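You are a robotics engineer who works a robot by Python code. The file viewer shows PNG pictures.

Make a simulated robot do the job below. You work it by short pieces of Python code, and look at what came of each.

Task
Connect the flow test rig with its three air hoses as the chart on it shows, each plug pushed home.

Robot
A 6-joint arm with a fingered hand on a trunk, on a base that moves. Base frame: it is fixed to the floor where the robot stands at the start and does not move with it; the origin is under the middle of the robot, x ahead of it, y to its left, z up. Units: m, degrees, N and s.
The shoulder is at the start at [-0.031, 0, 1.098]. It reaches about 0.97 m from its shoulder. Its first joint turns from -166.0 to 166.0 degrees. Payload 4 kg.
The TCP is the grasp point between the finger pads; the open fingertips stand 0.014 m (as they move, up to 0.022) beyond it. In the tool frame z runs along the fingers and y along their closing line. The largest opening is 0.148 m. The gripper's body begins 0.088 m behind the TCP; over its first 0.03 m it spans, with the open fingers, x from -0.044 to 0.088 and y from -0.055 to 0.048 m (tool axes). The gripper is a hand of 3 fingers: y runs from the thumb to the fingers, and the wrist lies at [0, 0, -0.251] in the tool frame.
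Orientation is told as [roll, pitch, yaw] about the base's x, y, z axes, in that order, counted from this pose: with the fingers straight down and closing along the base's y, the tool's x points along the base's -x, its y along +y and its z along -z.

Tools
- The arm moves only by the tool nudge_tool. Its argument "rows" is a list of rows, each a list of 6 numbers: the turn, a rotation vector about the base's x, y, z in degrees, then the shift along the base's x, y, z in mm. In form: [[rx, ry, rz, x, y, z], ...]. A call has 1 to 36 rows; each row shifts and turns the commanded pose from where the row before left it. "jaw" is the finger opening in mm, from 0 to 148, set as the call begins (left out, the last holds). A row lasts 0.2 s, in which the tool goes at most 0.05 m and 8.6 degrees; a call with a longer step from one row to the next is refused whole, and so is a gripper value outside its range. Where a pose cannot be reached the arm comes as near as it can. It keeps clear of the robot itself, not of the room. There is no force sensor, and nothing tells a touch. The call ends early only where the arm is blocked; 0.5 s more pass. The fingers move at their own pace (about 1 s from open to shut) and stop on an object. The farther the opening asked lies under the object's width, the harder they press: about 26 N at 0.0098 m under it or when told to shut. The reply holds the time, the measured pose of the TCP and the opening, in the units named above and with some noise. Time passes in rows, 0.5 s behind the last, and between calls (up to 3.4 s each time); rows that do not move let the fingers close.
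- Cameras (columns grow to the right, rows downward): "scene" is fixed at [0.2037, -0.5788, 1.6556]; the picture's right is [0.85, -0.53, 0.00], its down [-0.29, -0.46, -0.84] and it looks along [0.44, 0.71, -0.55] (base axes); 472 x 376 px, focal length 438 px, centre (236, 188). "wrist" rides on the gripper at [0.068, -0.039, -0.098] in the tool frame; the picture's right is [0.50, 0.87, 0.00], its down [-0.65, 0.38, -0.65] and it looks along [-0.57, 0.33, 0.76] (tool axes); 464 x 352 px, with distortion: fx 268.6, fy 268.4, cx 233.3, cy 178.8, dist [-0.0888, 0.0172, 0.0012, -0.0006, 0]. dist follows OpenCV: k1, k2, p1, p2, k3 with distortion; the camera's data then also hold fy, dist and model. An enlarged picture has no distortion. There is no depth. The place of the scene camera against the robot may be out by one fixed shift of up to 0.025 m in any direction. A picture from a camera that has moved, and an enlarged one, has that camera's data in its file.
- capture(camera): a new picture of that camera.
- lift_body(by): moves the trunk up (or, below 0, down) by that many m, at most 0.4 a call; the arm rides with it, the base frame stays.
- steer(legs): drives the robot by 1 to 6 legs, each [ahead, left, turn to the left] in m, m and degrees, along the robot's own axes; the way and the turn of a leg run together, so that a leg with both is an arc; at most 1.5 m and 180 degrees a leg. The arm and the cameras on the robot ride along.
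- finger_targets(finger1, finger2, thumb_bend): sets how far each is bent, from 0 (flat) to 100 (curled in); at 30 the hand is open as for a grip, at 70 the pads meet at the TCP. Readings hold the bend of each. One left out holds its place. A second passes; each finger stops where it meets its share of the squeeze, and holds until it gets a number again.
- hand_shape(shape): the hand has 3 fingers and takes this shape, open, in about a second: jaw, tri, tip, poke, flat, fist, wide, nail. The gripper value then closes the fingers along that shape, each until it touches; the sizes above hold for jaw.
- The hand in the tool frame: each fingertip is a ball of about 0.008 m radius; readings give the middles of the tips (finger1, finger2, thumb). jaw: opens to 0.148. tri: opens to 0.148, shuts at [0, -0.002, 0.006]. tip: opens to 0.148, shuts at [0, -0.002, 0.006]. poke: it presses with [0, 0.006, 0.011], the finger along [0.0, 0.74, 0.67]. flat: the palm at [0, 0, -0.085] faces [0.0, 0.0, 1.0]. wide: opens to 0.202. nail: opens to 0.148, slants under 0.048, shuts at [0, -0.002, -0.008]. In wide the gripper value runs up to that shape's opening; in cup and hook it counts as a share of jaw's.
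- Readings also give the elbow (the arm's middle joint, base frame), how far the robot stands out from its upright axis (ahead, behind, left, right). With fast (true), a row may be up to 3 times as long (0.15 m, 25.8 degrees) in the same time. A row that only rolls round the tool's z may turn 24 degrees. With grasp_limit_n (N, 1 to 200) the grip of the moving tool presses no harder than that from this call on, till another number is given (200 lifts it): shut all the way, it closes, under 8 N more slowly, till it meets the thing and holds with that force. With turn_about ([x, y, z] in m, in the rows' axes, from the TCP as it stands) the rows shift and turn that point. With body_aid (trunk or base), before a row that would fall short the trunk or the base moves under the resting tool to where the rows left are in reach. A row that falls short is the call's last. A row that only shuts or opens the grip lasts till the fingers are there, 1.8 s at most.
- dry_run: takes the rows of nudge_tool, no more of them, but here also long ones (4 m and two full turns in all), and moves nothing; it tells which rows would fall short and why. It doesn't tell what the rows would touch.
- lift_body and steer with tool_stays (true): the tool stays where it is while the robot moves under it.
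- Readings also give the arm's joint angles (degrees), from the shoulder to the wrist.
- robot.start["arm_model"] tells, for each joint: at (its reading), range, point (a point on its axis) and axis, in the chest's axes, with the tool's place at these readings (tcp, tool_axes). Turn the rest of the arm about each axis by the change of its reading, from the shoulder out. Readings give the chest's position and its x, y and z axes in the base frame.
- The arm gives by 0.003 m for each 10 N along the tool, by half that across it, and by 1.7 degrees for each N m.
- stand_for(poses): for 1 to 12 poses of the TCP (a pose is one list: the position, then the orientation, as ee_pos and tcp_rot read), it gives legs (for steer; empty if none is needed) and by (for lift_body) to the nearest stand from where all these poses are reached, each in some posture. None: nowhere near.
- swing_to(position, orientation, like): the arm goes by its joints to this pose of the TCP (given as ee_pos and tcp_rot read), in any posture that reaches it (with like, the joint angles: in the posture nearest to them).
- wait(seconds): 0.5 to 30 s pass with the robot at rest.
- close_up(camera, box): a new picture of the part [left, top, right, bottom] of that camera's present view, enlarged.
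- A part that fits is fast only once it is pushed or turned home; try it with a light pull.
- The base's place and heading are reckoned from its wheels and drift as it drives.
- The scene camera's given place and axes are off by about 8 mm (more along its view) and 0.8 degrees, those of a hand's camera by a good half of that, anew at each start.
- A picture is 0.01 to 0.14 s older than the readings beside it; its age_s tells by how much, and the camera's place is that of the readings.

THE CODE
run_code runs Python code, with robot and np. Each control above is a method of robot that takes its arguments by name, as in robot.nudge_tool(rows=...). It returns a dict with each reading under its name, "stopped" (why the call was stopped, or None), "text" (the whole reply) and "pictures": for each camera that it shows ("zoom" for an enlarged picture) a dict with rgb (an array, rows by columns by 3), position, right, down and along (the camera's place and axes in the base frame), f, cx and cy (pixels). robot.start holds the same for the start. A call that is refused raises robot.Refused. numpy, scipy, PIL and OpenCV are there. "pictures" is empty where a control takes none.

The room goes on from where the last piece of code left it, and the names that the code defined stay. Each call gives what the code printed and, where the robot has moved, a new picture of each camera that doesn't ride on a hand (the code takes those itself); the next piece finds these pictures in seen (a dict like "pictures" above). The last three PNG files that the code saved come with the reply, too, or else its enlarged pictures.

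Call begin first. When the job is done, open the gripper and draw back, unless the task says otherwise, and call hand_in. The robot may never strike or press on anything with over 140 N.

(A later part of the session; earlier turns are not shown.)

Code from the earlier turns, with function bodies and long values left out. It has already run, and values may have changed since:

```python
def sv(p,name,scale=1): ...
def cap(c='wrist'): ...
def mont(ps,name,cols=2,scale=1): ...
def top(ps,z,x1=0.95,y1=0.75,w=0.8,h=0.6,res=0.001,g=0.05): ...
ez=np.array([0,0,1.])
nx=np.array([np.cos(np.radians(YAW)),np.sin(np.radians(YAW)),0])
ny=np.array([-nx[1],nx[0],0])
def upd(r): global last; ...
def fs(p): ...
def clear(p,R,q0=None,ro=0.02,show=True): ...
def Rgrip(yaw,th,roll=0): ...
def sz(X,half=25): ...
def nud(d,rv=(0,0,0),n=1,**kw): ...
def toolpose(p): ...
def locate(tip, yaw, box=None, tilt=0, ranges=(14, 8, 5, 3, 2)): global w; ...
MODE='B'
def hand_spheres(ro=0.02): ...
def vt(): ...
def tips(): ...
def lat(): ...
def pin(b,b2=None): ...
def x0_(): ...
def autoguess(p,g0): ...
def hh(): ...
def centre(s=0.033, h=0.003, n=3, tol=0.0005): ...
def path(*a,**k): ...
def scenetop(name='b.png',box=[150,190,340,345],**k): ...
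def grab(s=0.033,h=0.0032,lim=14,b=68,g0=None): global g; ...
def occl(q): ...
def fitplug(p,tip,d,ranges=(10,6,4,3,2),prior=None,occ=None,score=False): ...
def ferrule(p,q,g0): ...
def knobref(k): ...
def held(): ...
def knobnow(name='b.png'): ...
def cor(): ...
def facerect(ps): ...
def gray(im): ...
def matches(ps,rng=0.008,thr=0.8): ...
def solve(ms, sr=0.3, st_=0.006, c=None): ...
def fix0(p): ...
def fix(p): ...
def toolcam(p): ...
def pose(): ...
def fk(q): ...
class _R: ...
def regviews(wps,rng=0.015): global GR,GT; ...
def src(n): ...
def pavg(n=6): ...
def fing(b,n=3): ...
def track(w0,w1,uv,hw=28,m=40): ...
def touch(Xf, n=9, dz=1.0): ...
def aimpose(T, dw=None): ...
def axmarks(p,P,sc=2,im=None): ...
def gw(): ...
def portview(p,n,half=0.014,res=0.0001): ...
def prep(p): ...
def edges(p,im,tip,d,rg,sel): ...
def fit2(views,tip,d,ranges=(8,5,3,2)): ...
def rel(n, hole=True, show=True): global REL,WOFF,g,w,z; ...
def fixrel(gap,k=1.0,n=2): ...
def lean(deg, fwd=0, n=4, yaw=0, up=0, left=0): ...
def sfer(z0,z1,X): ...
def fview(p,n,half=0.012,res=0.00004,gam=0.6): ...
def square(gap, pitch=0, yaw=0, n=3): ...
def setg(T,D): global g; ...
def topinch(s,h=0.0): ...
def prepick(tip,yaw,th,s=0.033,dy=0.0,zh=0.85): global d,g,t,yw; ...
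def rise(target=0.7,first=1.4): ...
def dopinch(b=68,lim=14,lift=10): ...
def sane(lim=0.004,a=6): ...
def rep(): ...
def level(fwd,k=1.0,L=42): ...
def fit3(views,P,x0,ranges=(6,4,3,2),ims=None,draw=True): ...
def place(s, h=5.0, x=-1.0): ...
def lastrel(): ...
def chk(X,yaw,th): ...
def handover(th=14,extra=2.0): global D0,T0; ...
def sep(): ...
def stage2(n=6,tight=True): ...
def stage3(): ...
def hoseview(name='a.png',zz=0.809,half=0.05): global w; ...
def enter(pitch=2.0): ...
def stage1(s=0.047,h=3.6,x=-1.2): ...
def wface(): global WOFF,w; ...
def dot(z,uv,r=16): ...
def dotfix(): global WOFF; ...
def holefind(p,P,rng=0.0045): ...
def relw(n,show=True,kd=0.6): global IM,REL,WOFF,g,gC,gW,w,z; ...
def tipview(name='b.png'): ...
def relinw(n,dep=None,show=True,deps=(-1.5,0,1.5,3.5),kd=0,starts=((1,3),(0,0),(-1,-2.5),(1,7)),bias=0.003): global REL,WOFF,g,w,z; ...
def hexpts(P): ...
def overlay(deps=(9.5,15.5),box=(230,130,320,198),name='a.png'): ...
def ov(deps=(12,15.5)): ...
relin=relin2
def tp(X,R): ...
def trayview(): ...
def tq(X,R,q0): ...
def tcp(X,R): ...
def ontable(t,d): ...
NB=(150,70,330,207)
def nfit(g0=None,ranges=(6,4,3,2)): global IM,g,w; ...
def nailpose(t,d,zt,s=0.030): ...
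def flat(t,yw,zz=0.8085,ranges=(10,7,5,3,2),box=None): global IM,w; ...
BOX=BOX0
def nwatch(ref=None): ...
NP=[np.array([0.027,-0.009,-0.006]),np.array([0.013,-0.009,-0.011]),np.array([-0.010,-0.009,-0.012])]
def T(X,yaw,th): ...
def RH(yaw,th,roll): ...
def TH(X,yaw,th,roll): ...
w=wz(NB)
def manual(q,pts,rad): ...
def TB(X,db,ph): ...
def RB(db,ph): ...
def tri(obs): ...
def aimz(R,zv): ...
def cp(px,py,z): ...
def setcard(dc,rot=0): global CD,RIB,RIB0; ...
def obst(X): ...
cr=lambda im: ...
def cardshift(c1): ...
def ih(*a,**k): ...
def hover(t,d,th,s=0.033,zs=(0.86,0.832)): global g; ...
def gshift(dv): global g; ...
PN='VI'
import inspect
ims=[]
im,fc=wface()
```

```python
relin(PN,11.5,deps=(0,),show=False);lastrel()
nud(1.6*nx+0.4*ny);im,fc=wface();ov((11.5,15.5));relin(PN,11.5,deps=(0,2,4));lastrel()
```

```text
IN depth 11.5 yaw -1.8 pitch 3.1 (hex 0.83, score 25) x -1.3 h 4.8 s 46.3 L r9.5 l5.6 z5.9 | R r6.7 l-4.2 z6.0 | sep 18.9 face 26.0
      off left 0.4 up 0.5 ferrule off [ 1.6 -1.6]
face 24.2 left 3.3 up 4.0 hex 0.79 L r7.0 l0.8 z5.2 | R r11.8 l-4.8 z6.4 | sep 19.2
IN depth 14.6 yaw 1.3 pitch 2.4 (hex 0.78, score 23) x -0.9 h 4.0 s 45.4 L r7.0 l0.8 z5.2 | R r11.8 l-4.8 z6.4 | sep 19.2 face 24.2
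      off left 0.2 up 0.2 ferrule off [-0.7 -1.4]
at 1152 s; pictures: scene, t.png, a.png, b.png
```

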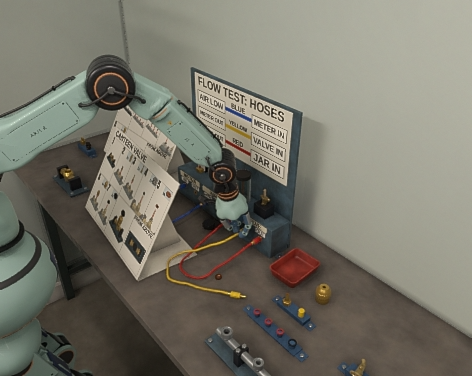

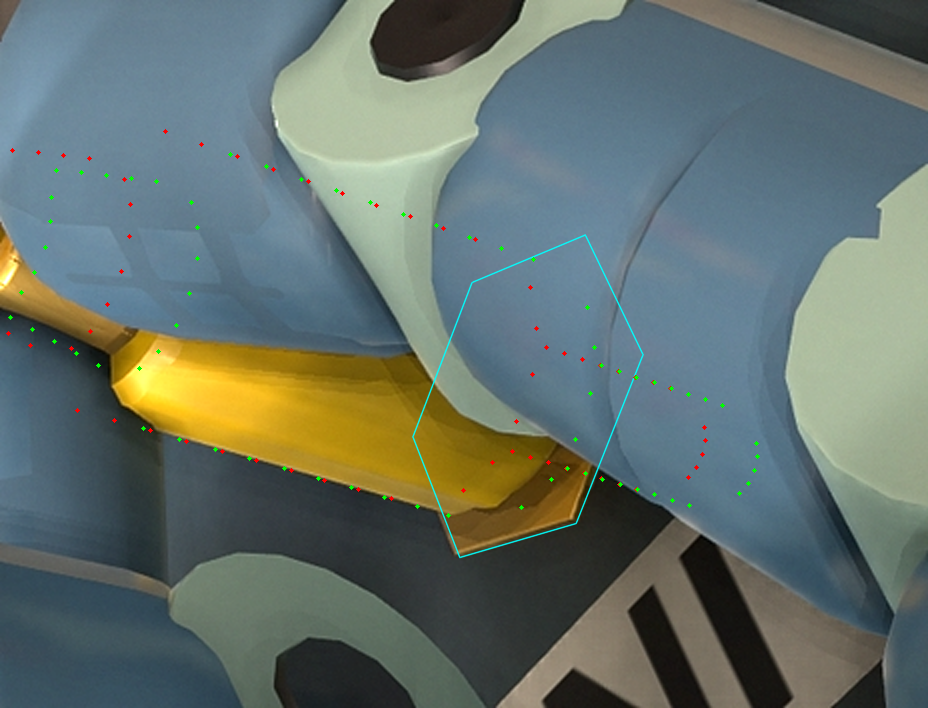

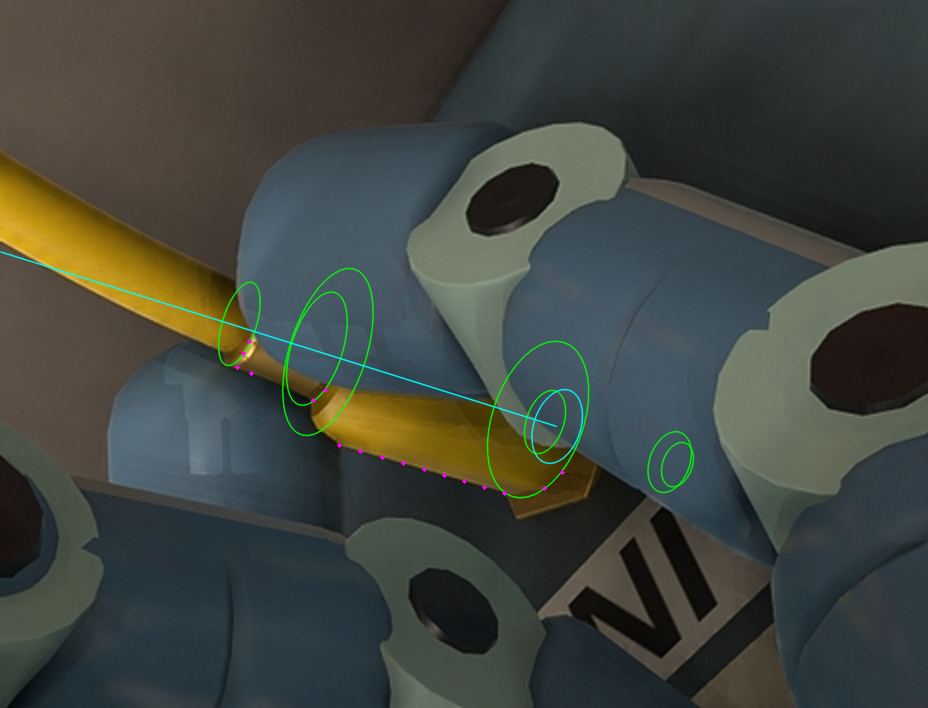

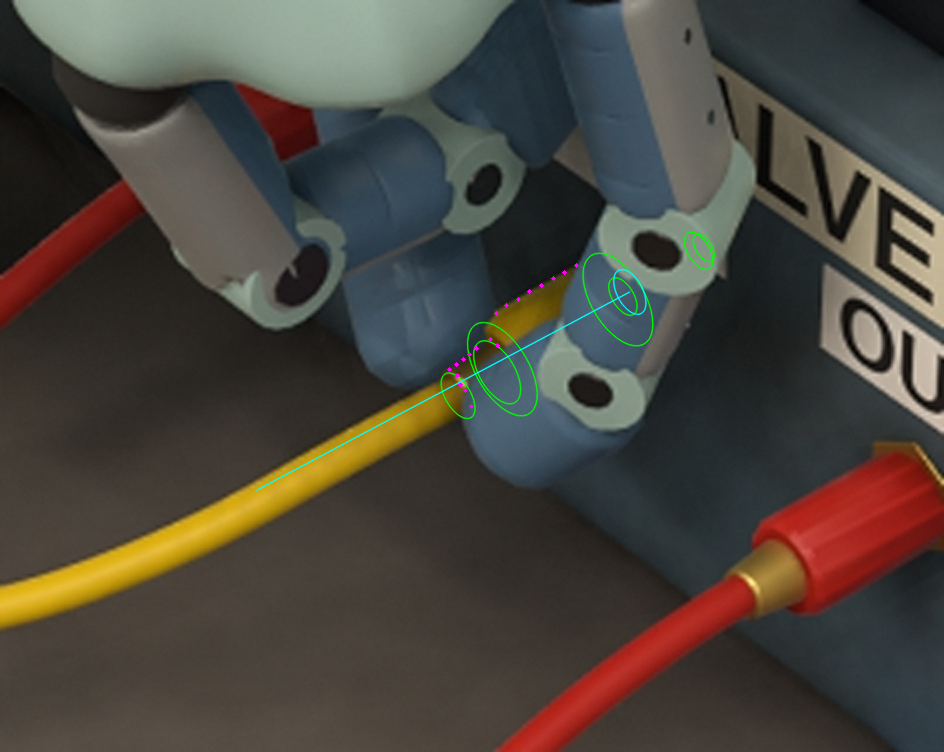

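```python
ims=[]
nud(1.6*nx-0.4*ny+0.4*ez);im,fc=wface();ims.append(ov((11.5,15.5)));relin(PN,14.6,deps=(0,1),show=False);lastrel()
nud(-6*nx,n=3);wface();ims.append(ov((11.5,15.5)))
nud(-4*nx,n=2);wface();ims.append(ov((11.5,15.5)))
mont(ims,'c.png',cols=3,scale=0.6)
relin(PN,15.5,deps=(-3,0));lastrel()
```

```text
face 23.2 left 3.5 up 4.2 hex 0.84 L r7.0 l0.8 z5.2 | R r12.1 l-4.7 z7.5 | sep 19.5
IN depth 16.5 yaw 0.8 pitch 2.7 (hex 0.84, score 23) x -0.6 h 4.0 s 46.0 L r7.0 l0.8 z5.2 | R r12.1 l-4.7 z7.5 | sep 19.5 face 23.2
      off left 0.1 up 0.1 ferrule off [-0.4 -1.6]
face 26.2 left 3.0 up 4.2 hex 0.80 L r7.1 l-1.8 z4.3 | R r12.4 l-0.8 z6.9 | sep 16.6
face 28.2 left 1.8 up 4.9 hex 0.86 L r8.1 l1.1 z6.3 | R r13.0 l0.9 z8.2 | sep 19.0
IN depth 15.5 yaw -0.8 pitch 2.6 (hex 0.87, score 25) x 0.6 h 4.2 s 47.0 L r8.1 l1.1 z6.3 | R r13.0 l0.9 z8.2 | sep 19.0 face 28.2
      off left 0.2 up 0.3 ferrule off [ 0.7 -1.4]
at 1154 s; pictures: scene, c.png, a.png, b.png
```

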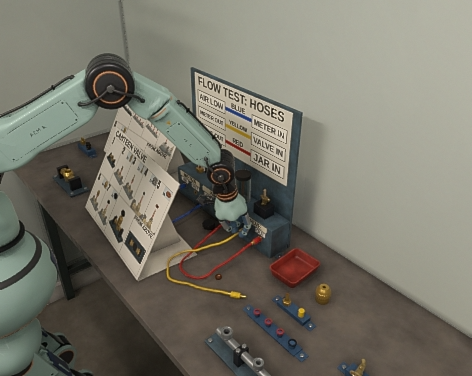

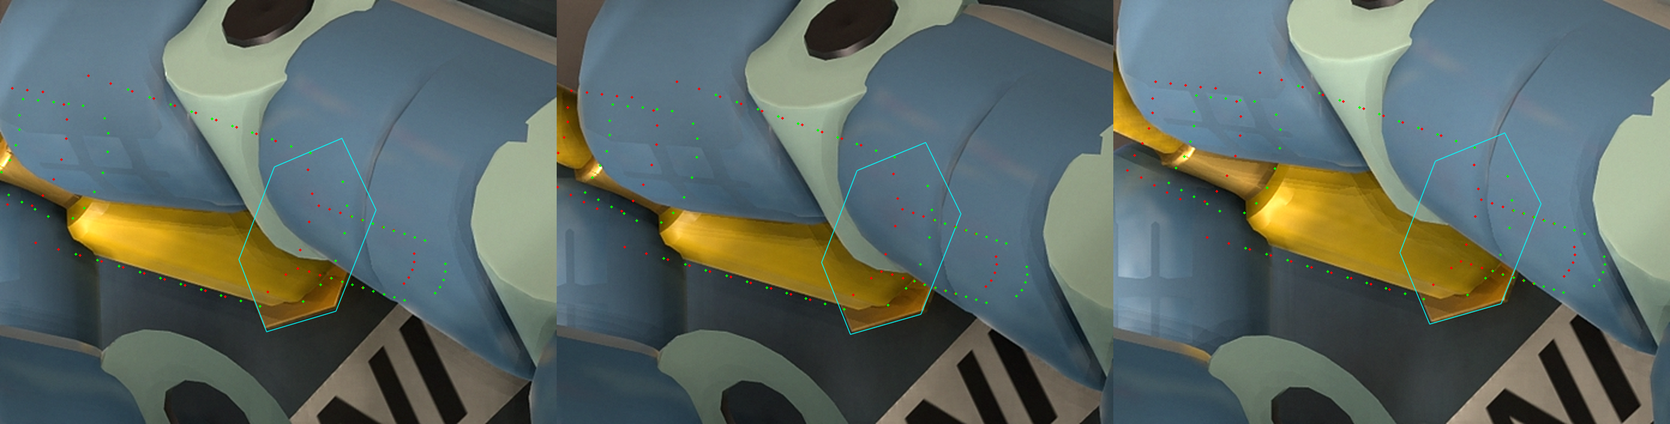

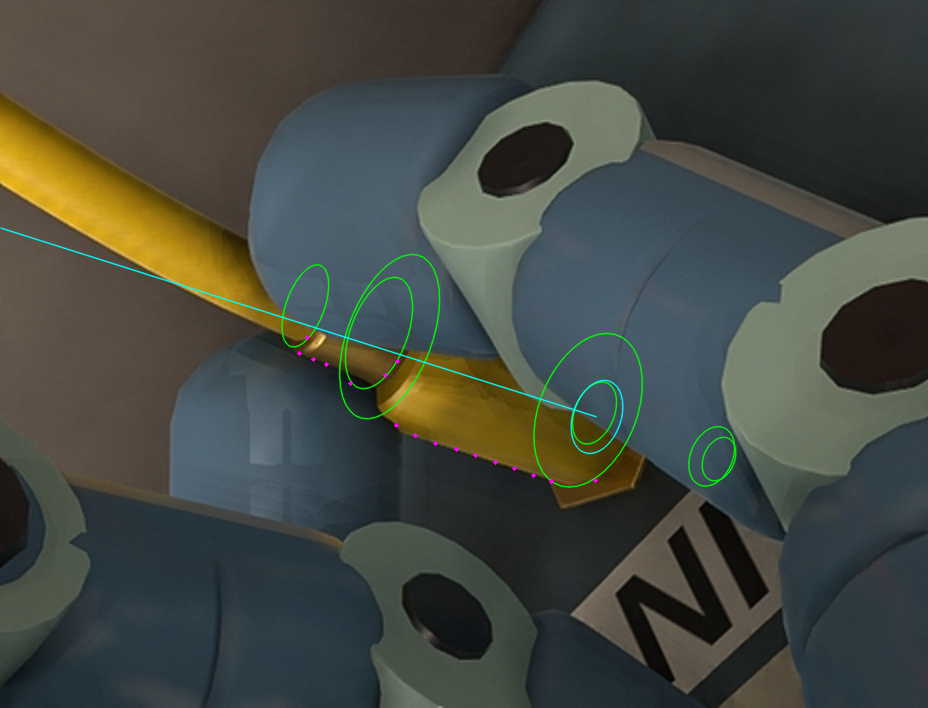

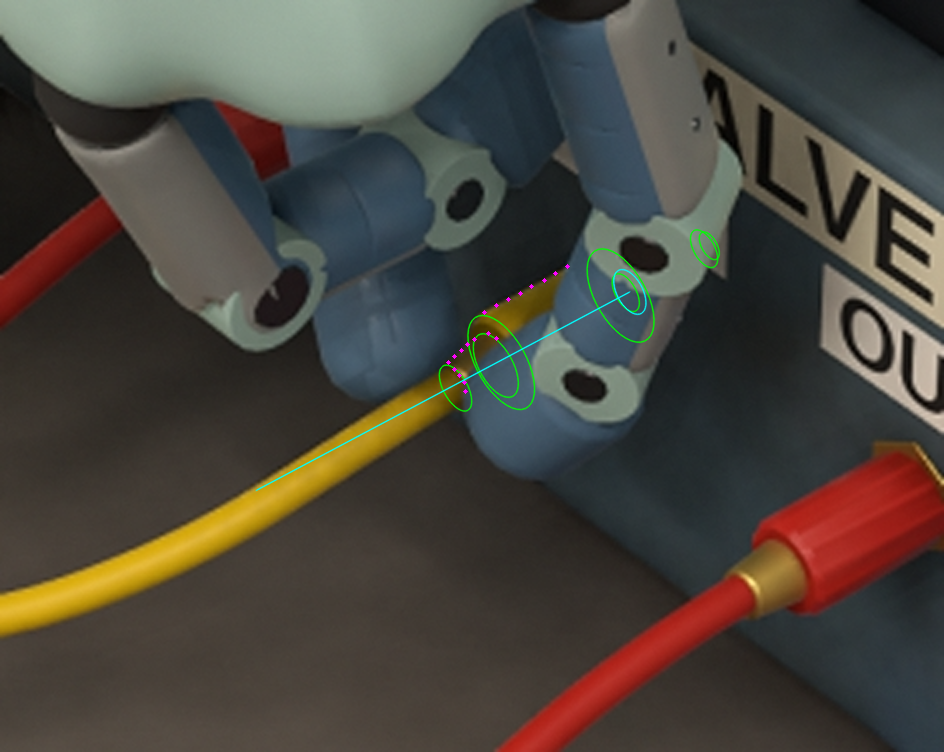

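```python
nud(-3*nx,n=2);wface();relin(PN,15.5,deps=(-3,0),show=False)
nud([0,0,0],grasp_limit_n=14);fing(61.5);relin(PN,15.5,deps=(-3,0));lastrel()
```

```text
face 31.1 left 1.7 up 5.1 hex 0.86 L r8.5 l7.3 z5.8 | R r12.8 l2.1 z8.0 | sep 23.6
IN depth 16.3 yaw -1.6 pitch 2.0 (hex 0.86, score 25) x -0.8 h 4.1 s 52.9 L r8.5 l7.3 z5.8 | R r12.8 l2.1 z8.0 | sep 23.6 face 31.1
pin 61.5 61.5 [62.0, 61.0, 100.0] L r23.9 l-0.3 z5.8 | R r24.7 l1.2 z7.3 | sep 41.3 1157.0
IN depth 15.4 yaw -0.8 pitch 0.8 (hex 1.87, score 44) x -1.3 h 5.5 s 43.1 L r23.9 l-0.3 z5.8 | R r24.7 l1.2 z7.3 | sep 41.3 face 31.6
      off left 0.2 up 0.1 ferrule off [ 0.7 -0.4]
at 1157 s; pictures: scene, a.png, b.png
```

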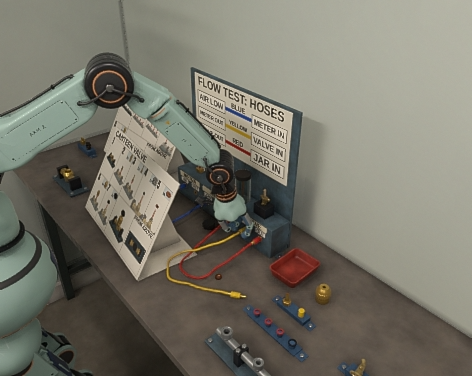

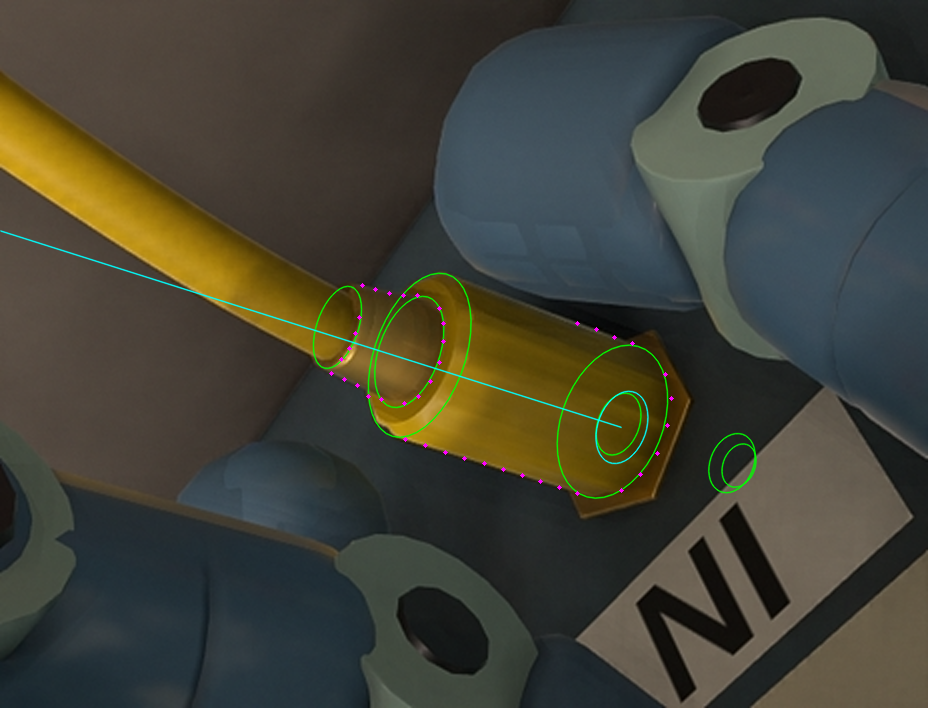

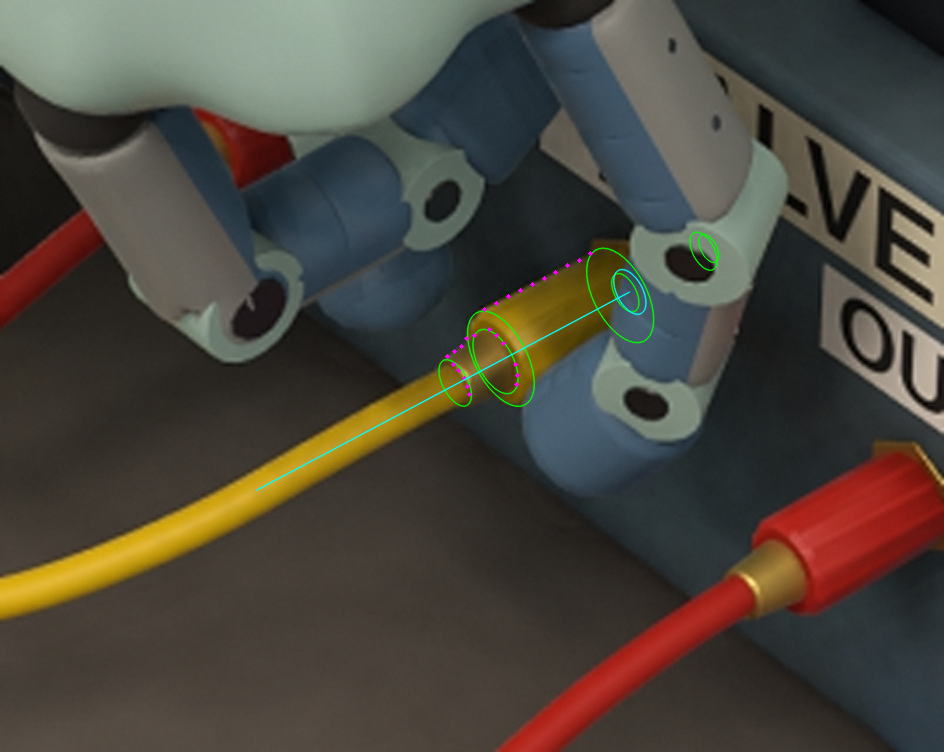

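```python
nud(-8*nx+30*ez,n=3)
path([([0.735,0.27,0.94],Rgrip(8.7,8)),([0.68,0.17,0.99],Rgrip(0,0))],step=0.02)
S=fs(cap('scene'));zz=sz([0.66,0.28,0.81],95);sv(zz,'a.png',2)
sv({'rgb':top([zz],0.805,x1=0.88,y1=0.66,w=0.62,h=0.44,res=0.0006)},'b.png')
sv(cap(),'c.png',2)
```

```text
rows 11 q end [ 39.  38.  83.   4.  55. -31.]  {'card': (21, 'cam'), 'rigbox': (30, 'finger')}
pinch [0.6836 0.1697 0.9886] yaw 0.2 j [38.9, 38.5, 0.0, 83.0, 4.1, 54.3, -31.0] t 1160.7
at 1161 s; pictures: scene, a.png, b.png, c.png
```

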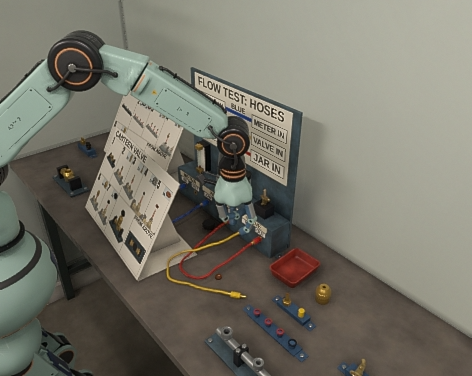

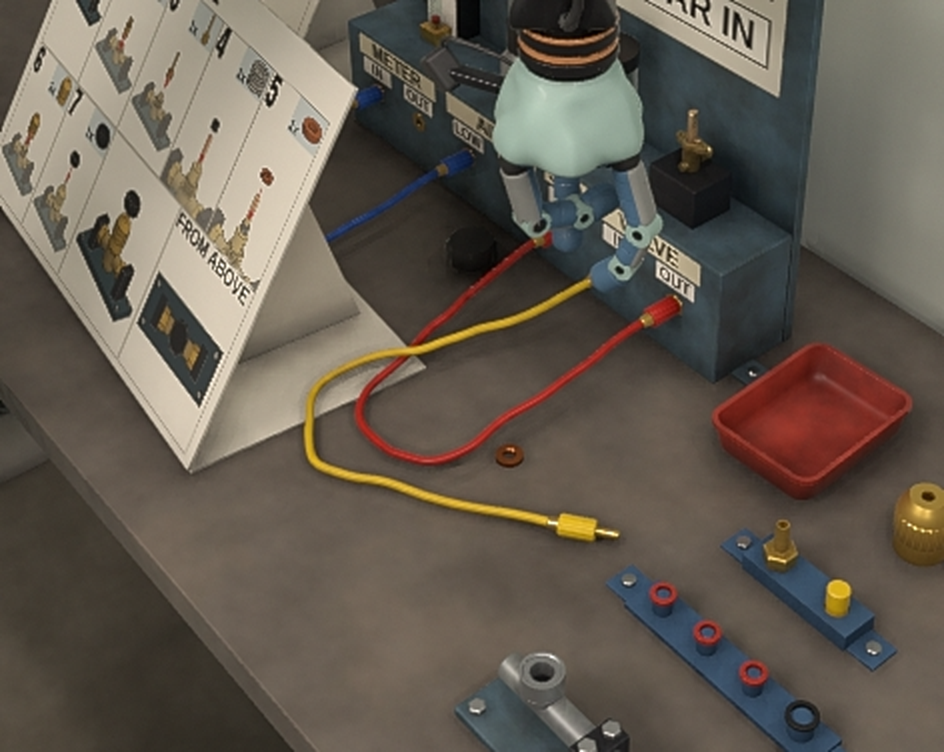

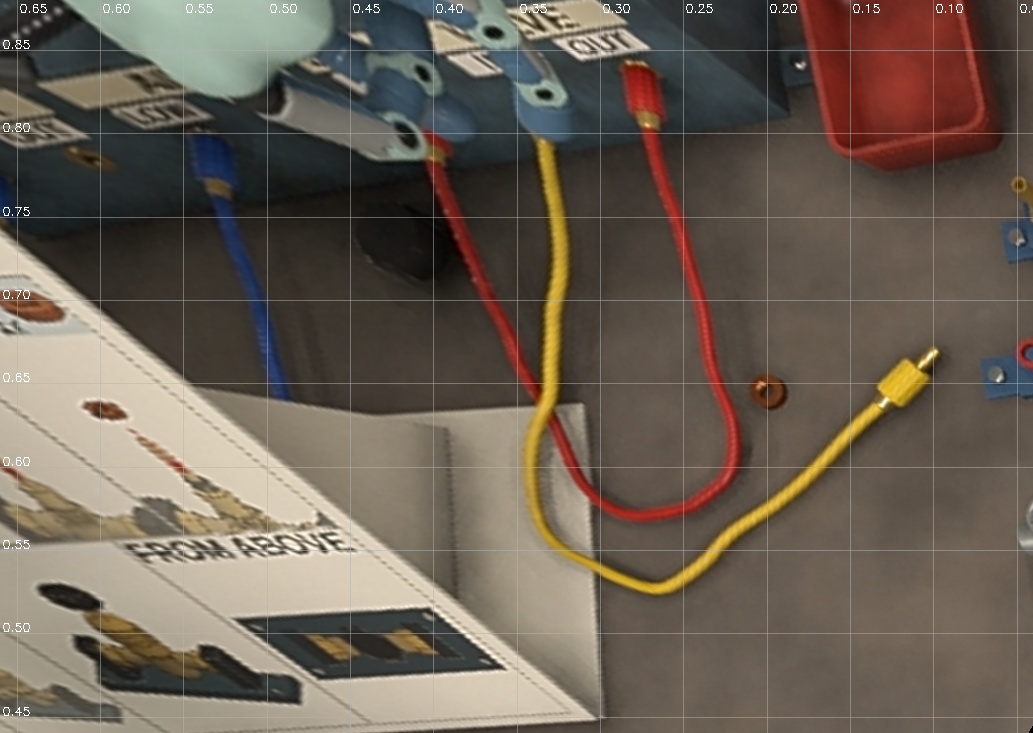

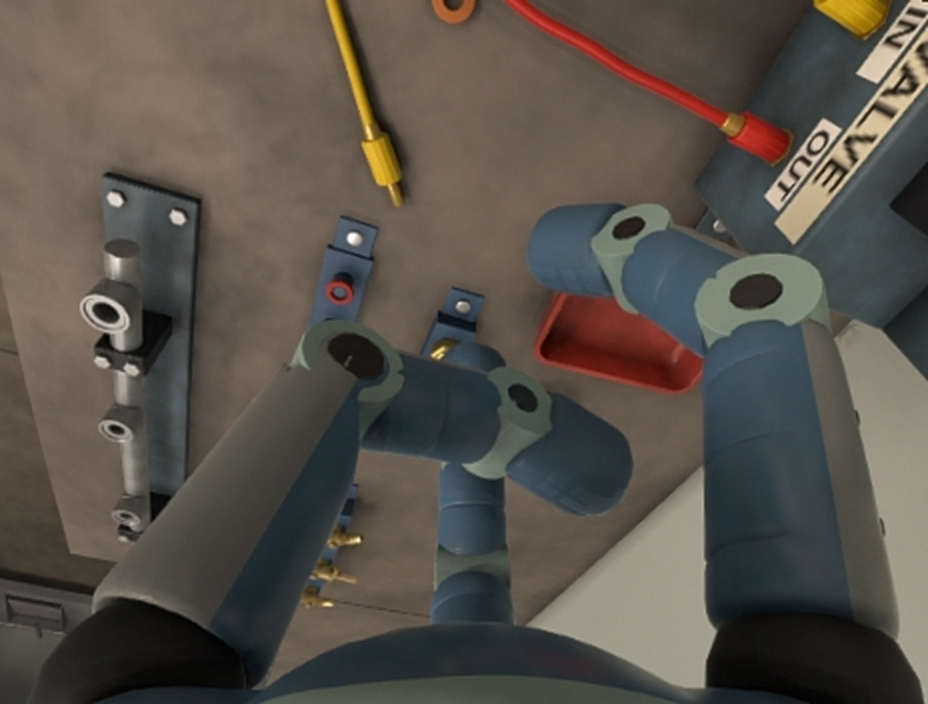

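```python
PN='MO'
t,d,yw,im=locate([0.668,0.10,0.807],-47);sv({'rgb':im},'a.png')
print(MODE, NP)
for yw_ in (yw-90,yw+90):
    R=Rgrip(yw_,0);clear(np.r_[(t-0.03*d)[:2],0.802],R)
for ph in (10,25,45):
  for x in (0.66,0.68):
    for o in (-90,90):
        print(ph,x,o,end=' ');clear(np.array([x,0.535,0.802]),Rgrip(ph+o,0))
```

```text
tip [0.6683 0.0997 0.8108] yaw -44.7 tilt -0.1 e 30.16
B [array([ 0.027, -0.009, -0.006]), array([ 0.013, -0.009, -0.011]), array([-0.01 , -0.009, -0.012])]
q [43. 58. 81.  6. 37. 97.] ok {'table': (-11, 'tip')}
q [ 43.  58.  81.   6.  37. -83.] ok {'table': (-11, 'tip')}
10 0.66 -90 q [  0.  50. 100.   0.  26.  90.] ok {'card': (13, 'fore'), 'rigbox': (0, 'cam'), 'shelf': (18, 'cam'), 'table': (-11, 'tip')}
10 0.66 90 q [  0.  50. 100.   0.  26. -90.] ok {'card': (13, 'fore'), 'rib': (57, 'cam'), 'rigbox': (44, 'finger'), 'table': (-11, 'tip')}
10 0.68 -90 q [ 0. 51. 95.  0. 28. 90.] ok {'card': (26, 'fore'), 'rigbox': (-18, 'cam'), 'shelf': (-2, 'cam'), 'panel': (52, 'cam'), 'table': (-11, 'tip')}
10 0.68 90 q [  0.  51.  95.   0.  28. -90.] ok {'card': (26, 'fore'), 'rib': (58, 'cam'), 'rigbox': (24, 'finger'), 'shelf': (42, 'finger'), 'table': (-11, 'tip')}
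25 0.66 -90 q [  0.  50. 100.   0.  26.  75.] ok {'card': (13, 'fore'), 'card2': (56, 'cam'), 'rigbox': (14, 'cam'), 'shelf': (32, 'cam'), 'table': (-11, 'tip')}
25 0.66 90 q [   0.   50.  100.    0.   26. -105.] ok {'card': (13, 'fore'), 'rib': (42, 'cam'), 'rigbox': (52, 'finger'), 'table': (-11, 'tip')}
25 0.68 -90 q [ 0. 51. 95.  0. 28. 75.] ok {'card': (26, 'fore'), 'card2': (55, 'cam'), 'rigbox': (-5, 'cam'), 'shelf': (12, 'cam'), 'table': (-11, 'tip')}
25 0.68 90 q [   0.   51.   95.    0.   28. -105.] ok {'card': (26, 'fore'), 'rib': (48, 'cam'), 'rigbox': (32, 'finger'), 'shelf': (50, 'finger'), 'table': (-11, 'tip')}
45 0.66 -90 q [  0.  50. 100.   0.  26.  55.] ok {'card': (13, 'fore'), 'card2': (53, 'cam'), 'rigbox': (36, 'finger'), 'shelf': (54, 'finger'), 'table': (-11, 'tip')}
45 0.66 90 q [   0.   50.  100.    0.   26. -125.] ok {'card': (13, 'fore'), 'rib': (40, 'cam'), 'rigbox': (55, 'palm'), 'table': (-11, 'tip')}
45 0.68 -90 q [ 0. 51. 95.  0. 28. 55.] ok {'card': (26, 'fore'), 'card2': (45, 'cam'), 'rigbox': (17, 'finger'), 'shelf': (35, 'finger'), 'table': (-11, 'tip')}
45 0.68 90 q [   0.   51.   95.    0.   28. -125.] ok {'card': (26, 'fore'), 'rib': (52, 'cam'), 'rigbox': (36, 'palm'), 'shelf': (51, 'palm'), 'table': (-11, 'tip')}
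at 1161 s; pictures: a.png
```

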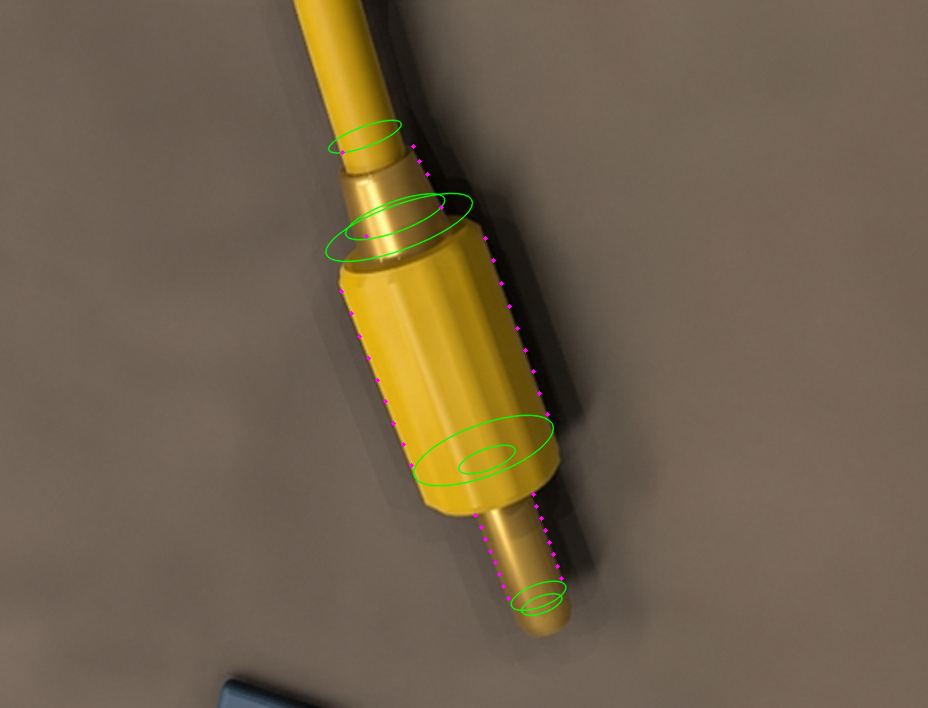

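```python
t=t+0.003*d;t[2]=0.8075
def nailpose2(t,d,zt,s=0.030):
    yw=np.degrees(np.arctan2(d[1],d[0]));R=Rgrip(yw+90,0);X=t-s*d-R@np.array([0,-0.004,0]);X[2]=zt;return tcp(X,R),R
upd(robot.hand_shape(shape='nail'));nud([0,0,0],jaw=40,n=3)
path([nailpose2(t,d,0.93),nailpose2(t,d,0.84)],step=0.02)
print((vt()*1e3).round(1));sv(cap(),'a.png',2);sv(sz([0.65,0.11,0.83],40),'b.png',2)
```

```text
rows 13 q end [ 43.  54.  82.   6.  41. -82.]  {'table': (26, 'tip')}
pinch [0.6576 0.1258 0.8327] yaw 45.2 j [43.3, 54.8, 0.0, 80.9, 5.8, 41.2, -82.6] t 1167.7
[[ 24.   13.9  -9. ]
 [-23.5  13.9  -8. ]
 [ -0.1 -27.7  -8.4]]
at 1168 s; pictures: scene, a.png, b.png
```

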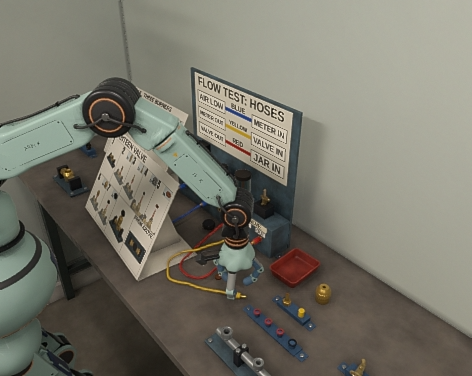

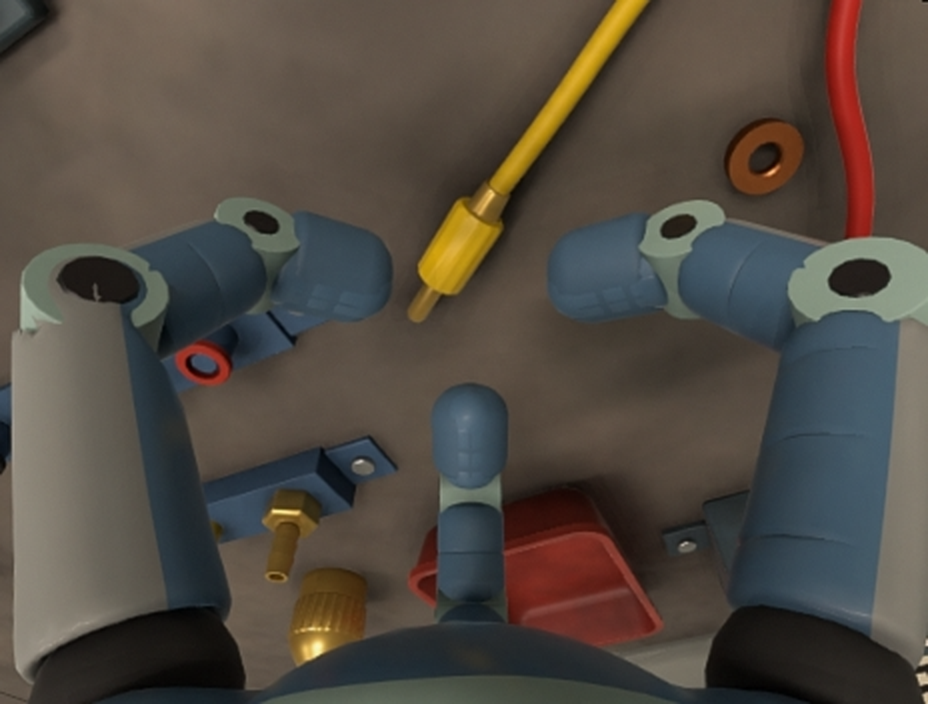

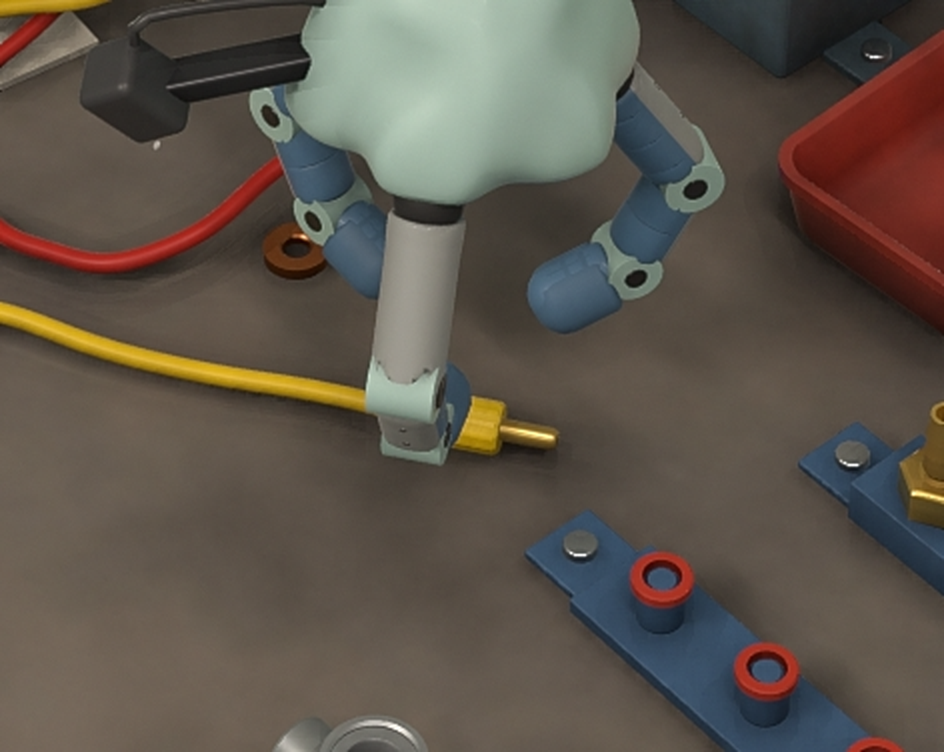

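```python
t,d,yw=flat(t,-44.7,zz=0.808,box=NB)
path([nailpose2(t,d,0.812)],step=0.01)
t,d,yw=flat(t,yw,zz=0.808,box=NB);sv({'rgb':IM},'a.png')
p,R=toolpose(w);print(p,(R.T@(t-0.030*d-p)*1e3).round(1))
```

```text
tip [0.6692 0.0966 0.808 ] yaw -44.9 score 51 in hand [-1.3 -2.7 31.3]
rows 3 q end [ 43.  57.  81.   6.  38. -82.]  {'table': (-1, 'tip')}
pinch [0.6568 0.1269 0.8075] yaw 45.2 j [43.0, 57.4, 0.0, 80.7, 5.6, 38.3, -82.3] t 1168.7
tip [0.6701 0.097  0.808 ] yaw -44.9 score 47 in hand [-3.  -2.4  5.5]
[0.6499 0.1206 0.8135] [-1.  -2.4  5.5]
at 1169 s; pictures: scene, a.png
```

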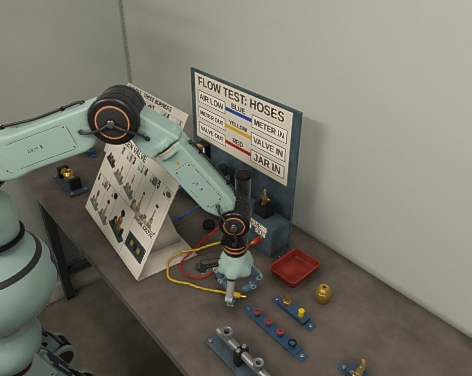

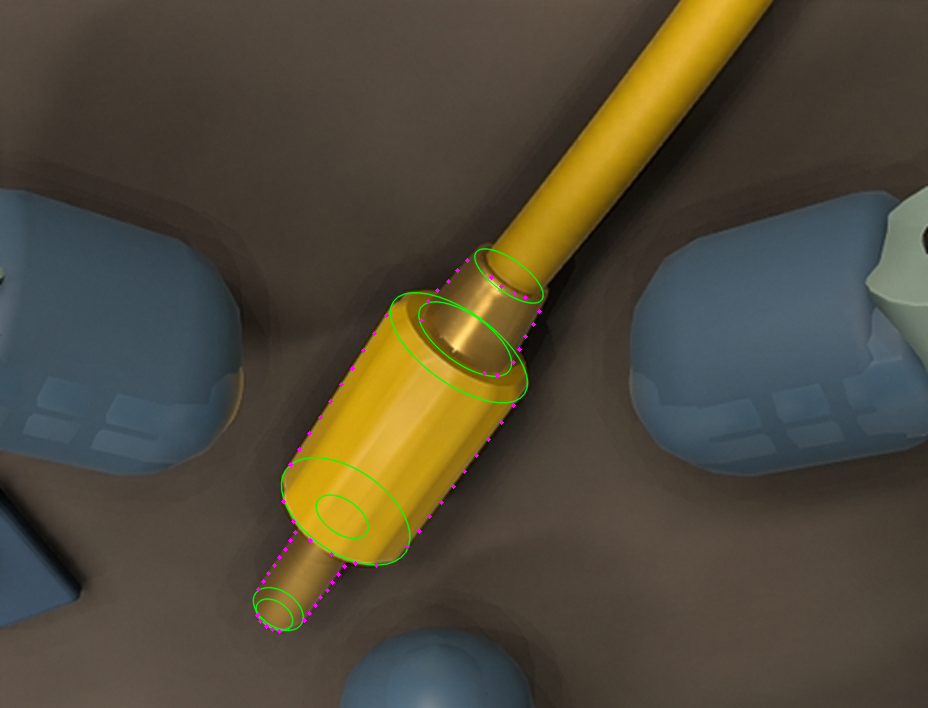

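```python
p,R=pose();nud(R@np.array([-1.0,1.4,0])+[0,0,-8.5],n=3)
B0=BOX;BOX=NB
try: lost=touch(t-0.03*d+[0,0,0.007],n=8,dz=1.2)
finally: BOX=B0
print(lost);t,d,yw=flat(t,yw,zz=0.808,box=NB);sv({'rgb':IM},'a.png');p,R=toolpose(w);print(p,(R.T@(t-0.030*d-p)*1e3).round(1),(vt()*1e3).round(1))
```

```text
step 0 moved 1.44 side 0.15 sc 1.00 [0.6581 0.1279 0.7968]
  step 1 moved 2.10 side -0.99 sc 1.00 [0.6577 0.1263 0.7963]
  step 2 moved 0.25 side -0.45 sc 1.00 [0.6574 0.1262 0.7943]
-0.1878818459046162
tip [0.6694 0.0967 0.807 ] yaw -45.0 score 52 in hand [-1.3 -3.5 -6.6]
[0.6511 0.1198 0.8003] [ 0.7 -3.4 -6.6] [[ 24.   13.9  -9. ]
 [-23.5  13.9  -8. ]
 [ -0.1 -27.7  -8.4]]
at 1171 s; pictures: scene, a.png
```

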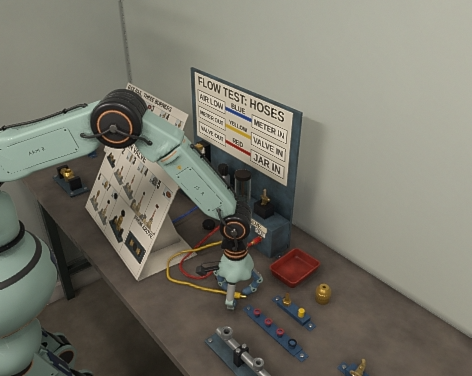

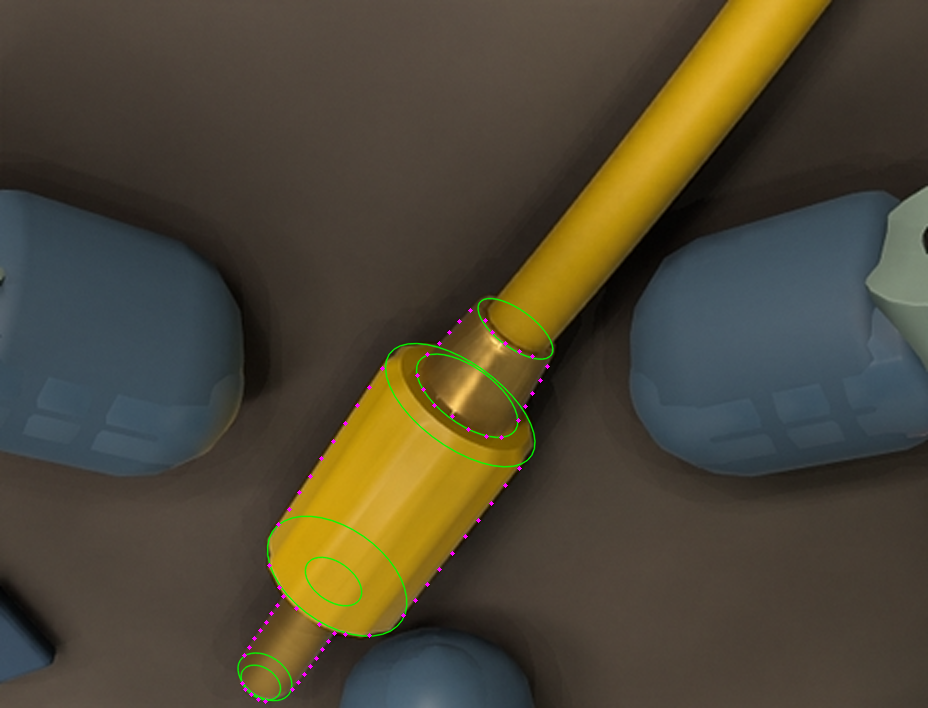

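```python
BOX=NB
try: touch(t-0.03*d+[0,0,0.007],n=1,dz=0.7)
finally: BOX=B0
nud([0,0,0],jaw=0,grasp_limit_n=5,n=2)
NP=[np.array([0.014,-0.004,-0.013]),np.array([-0.012,-0.004,-0.016]),np.array([-0.026,-0.004,-0.01])]
w0=nwatch()
nud([0,0,16],n=2);w1=nwatch(w0);nud([0,0,16],n=2);w2_=nwatch(w1)
mont([w0,w2_],'a.png',scale=1.5);sv(sz([0.65,0.12,0.84],40),'b.png',2)
```

```text
step 0 moved 0.33 side 1.87 sc 1.00 [0.6588 0.1283 0.796 ]
t 1172.3  [[17.5, 10.3, -8.1], [-15.5, 9.8, -8.1], [0.1, -20.2, -8.1]] 0.0251
t 1173.4  [-0.1  1.3](0.87) [-1.4  0.5](0.93) [-1.9 -0.1](0.97) [[12.1, 7.6, -8.8], [-10.5, 7.1, -9.4], [0.0, -17.5, -7.9]] 0.0157
t 1174.4  [ 0.  -0.2](0.99) [-0.2  0. ](0.97) [1.  3.5](0.95) [[12.1, 7.6, -8.8], [-10.5, 7.1, -9.4], [0.0, -17.5, -7.9]] 0.0152
at 1174 s; pictures: scene, a.png, b.png
```

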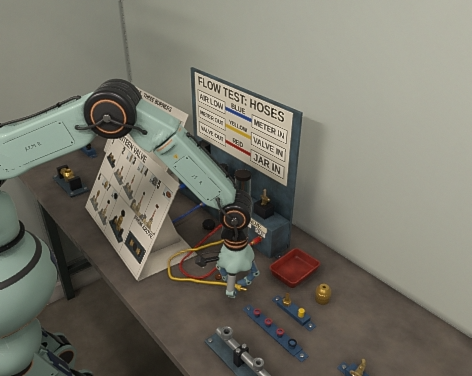

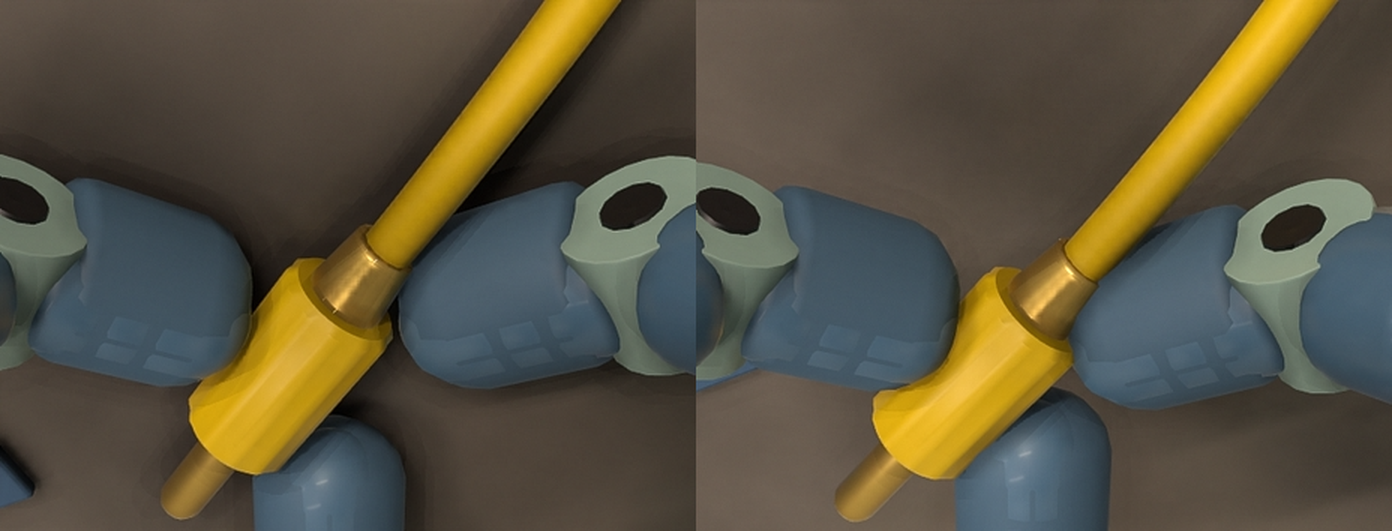

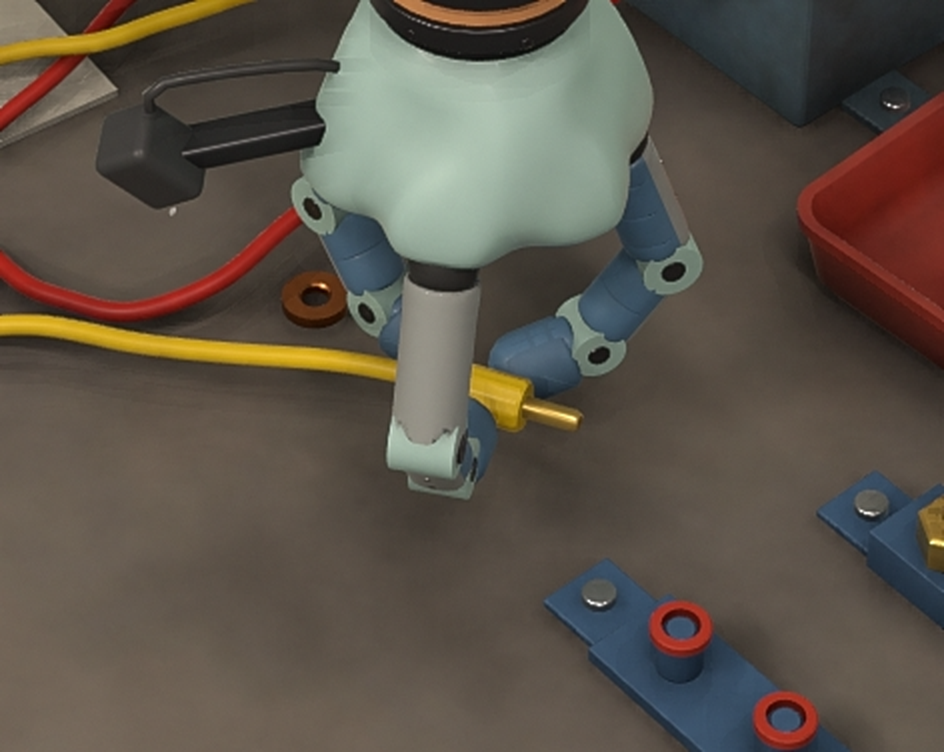

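```python
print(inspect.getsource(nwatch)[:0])
p,R=pose();print(p)
path([T([0.665,0.135,0.90],55,0)],step=0.012);w3=nwatch(w2_)
path([T([0.685,0.155,0.98],65,0)],step=0.012);w4=nwatch(w3)
mont([w3,w4],'a.png',scale=1.5);sv(sz([0.66,0.25,0.88],85),'b.png',2);sv(cap(),'c.png',2)
```

```text
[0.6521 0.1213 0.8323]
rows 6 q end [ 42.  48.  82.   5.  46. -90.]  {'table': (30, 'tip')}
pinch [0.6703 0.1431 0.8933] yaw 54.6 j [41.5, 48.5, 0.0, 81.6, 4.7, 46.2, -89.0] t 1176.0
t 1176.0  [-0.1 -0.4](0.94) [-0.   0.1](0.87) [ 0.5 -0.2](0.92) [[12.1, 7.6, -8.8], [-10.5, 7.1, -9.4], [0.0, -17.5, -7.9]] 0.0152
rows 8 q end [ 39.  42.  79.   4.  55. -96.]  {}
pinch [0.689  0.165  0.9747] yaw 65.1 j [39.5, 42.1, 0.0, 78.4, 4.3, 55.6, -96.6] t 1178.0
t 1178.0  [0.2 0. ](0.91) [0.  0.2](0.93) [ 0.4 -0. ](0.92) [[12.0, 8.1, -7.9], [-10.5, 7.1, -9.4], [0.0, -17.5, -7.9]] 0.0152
at 1178 s; pictures: scene, a.png, b.png, c.png
```

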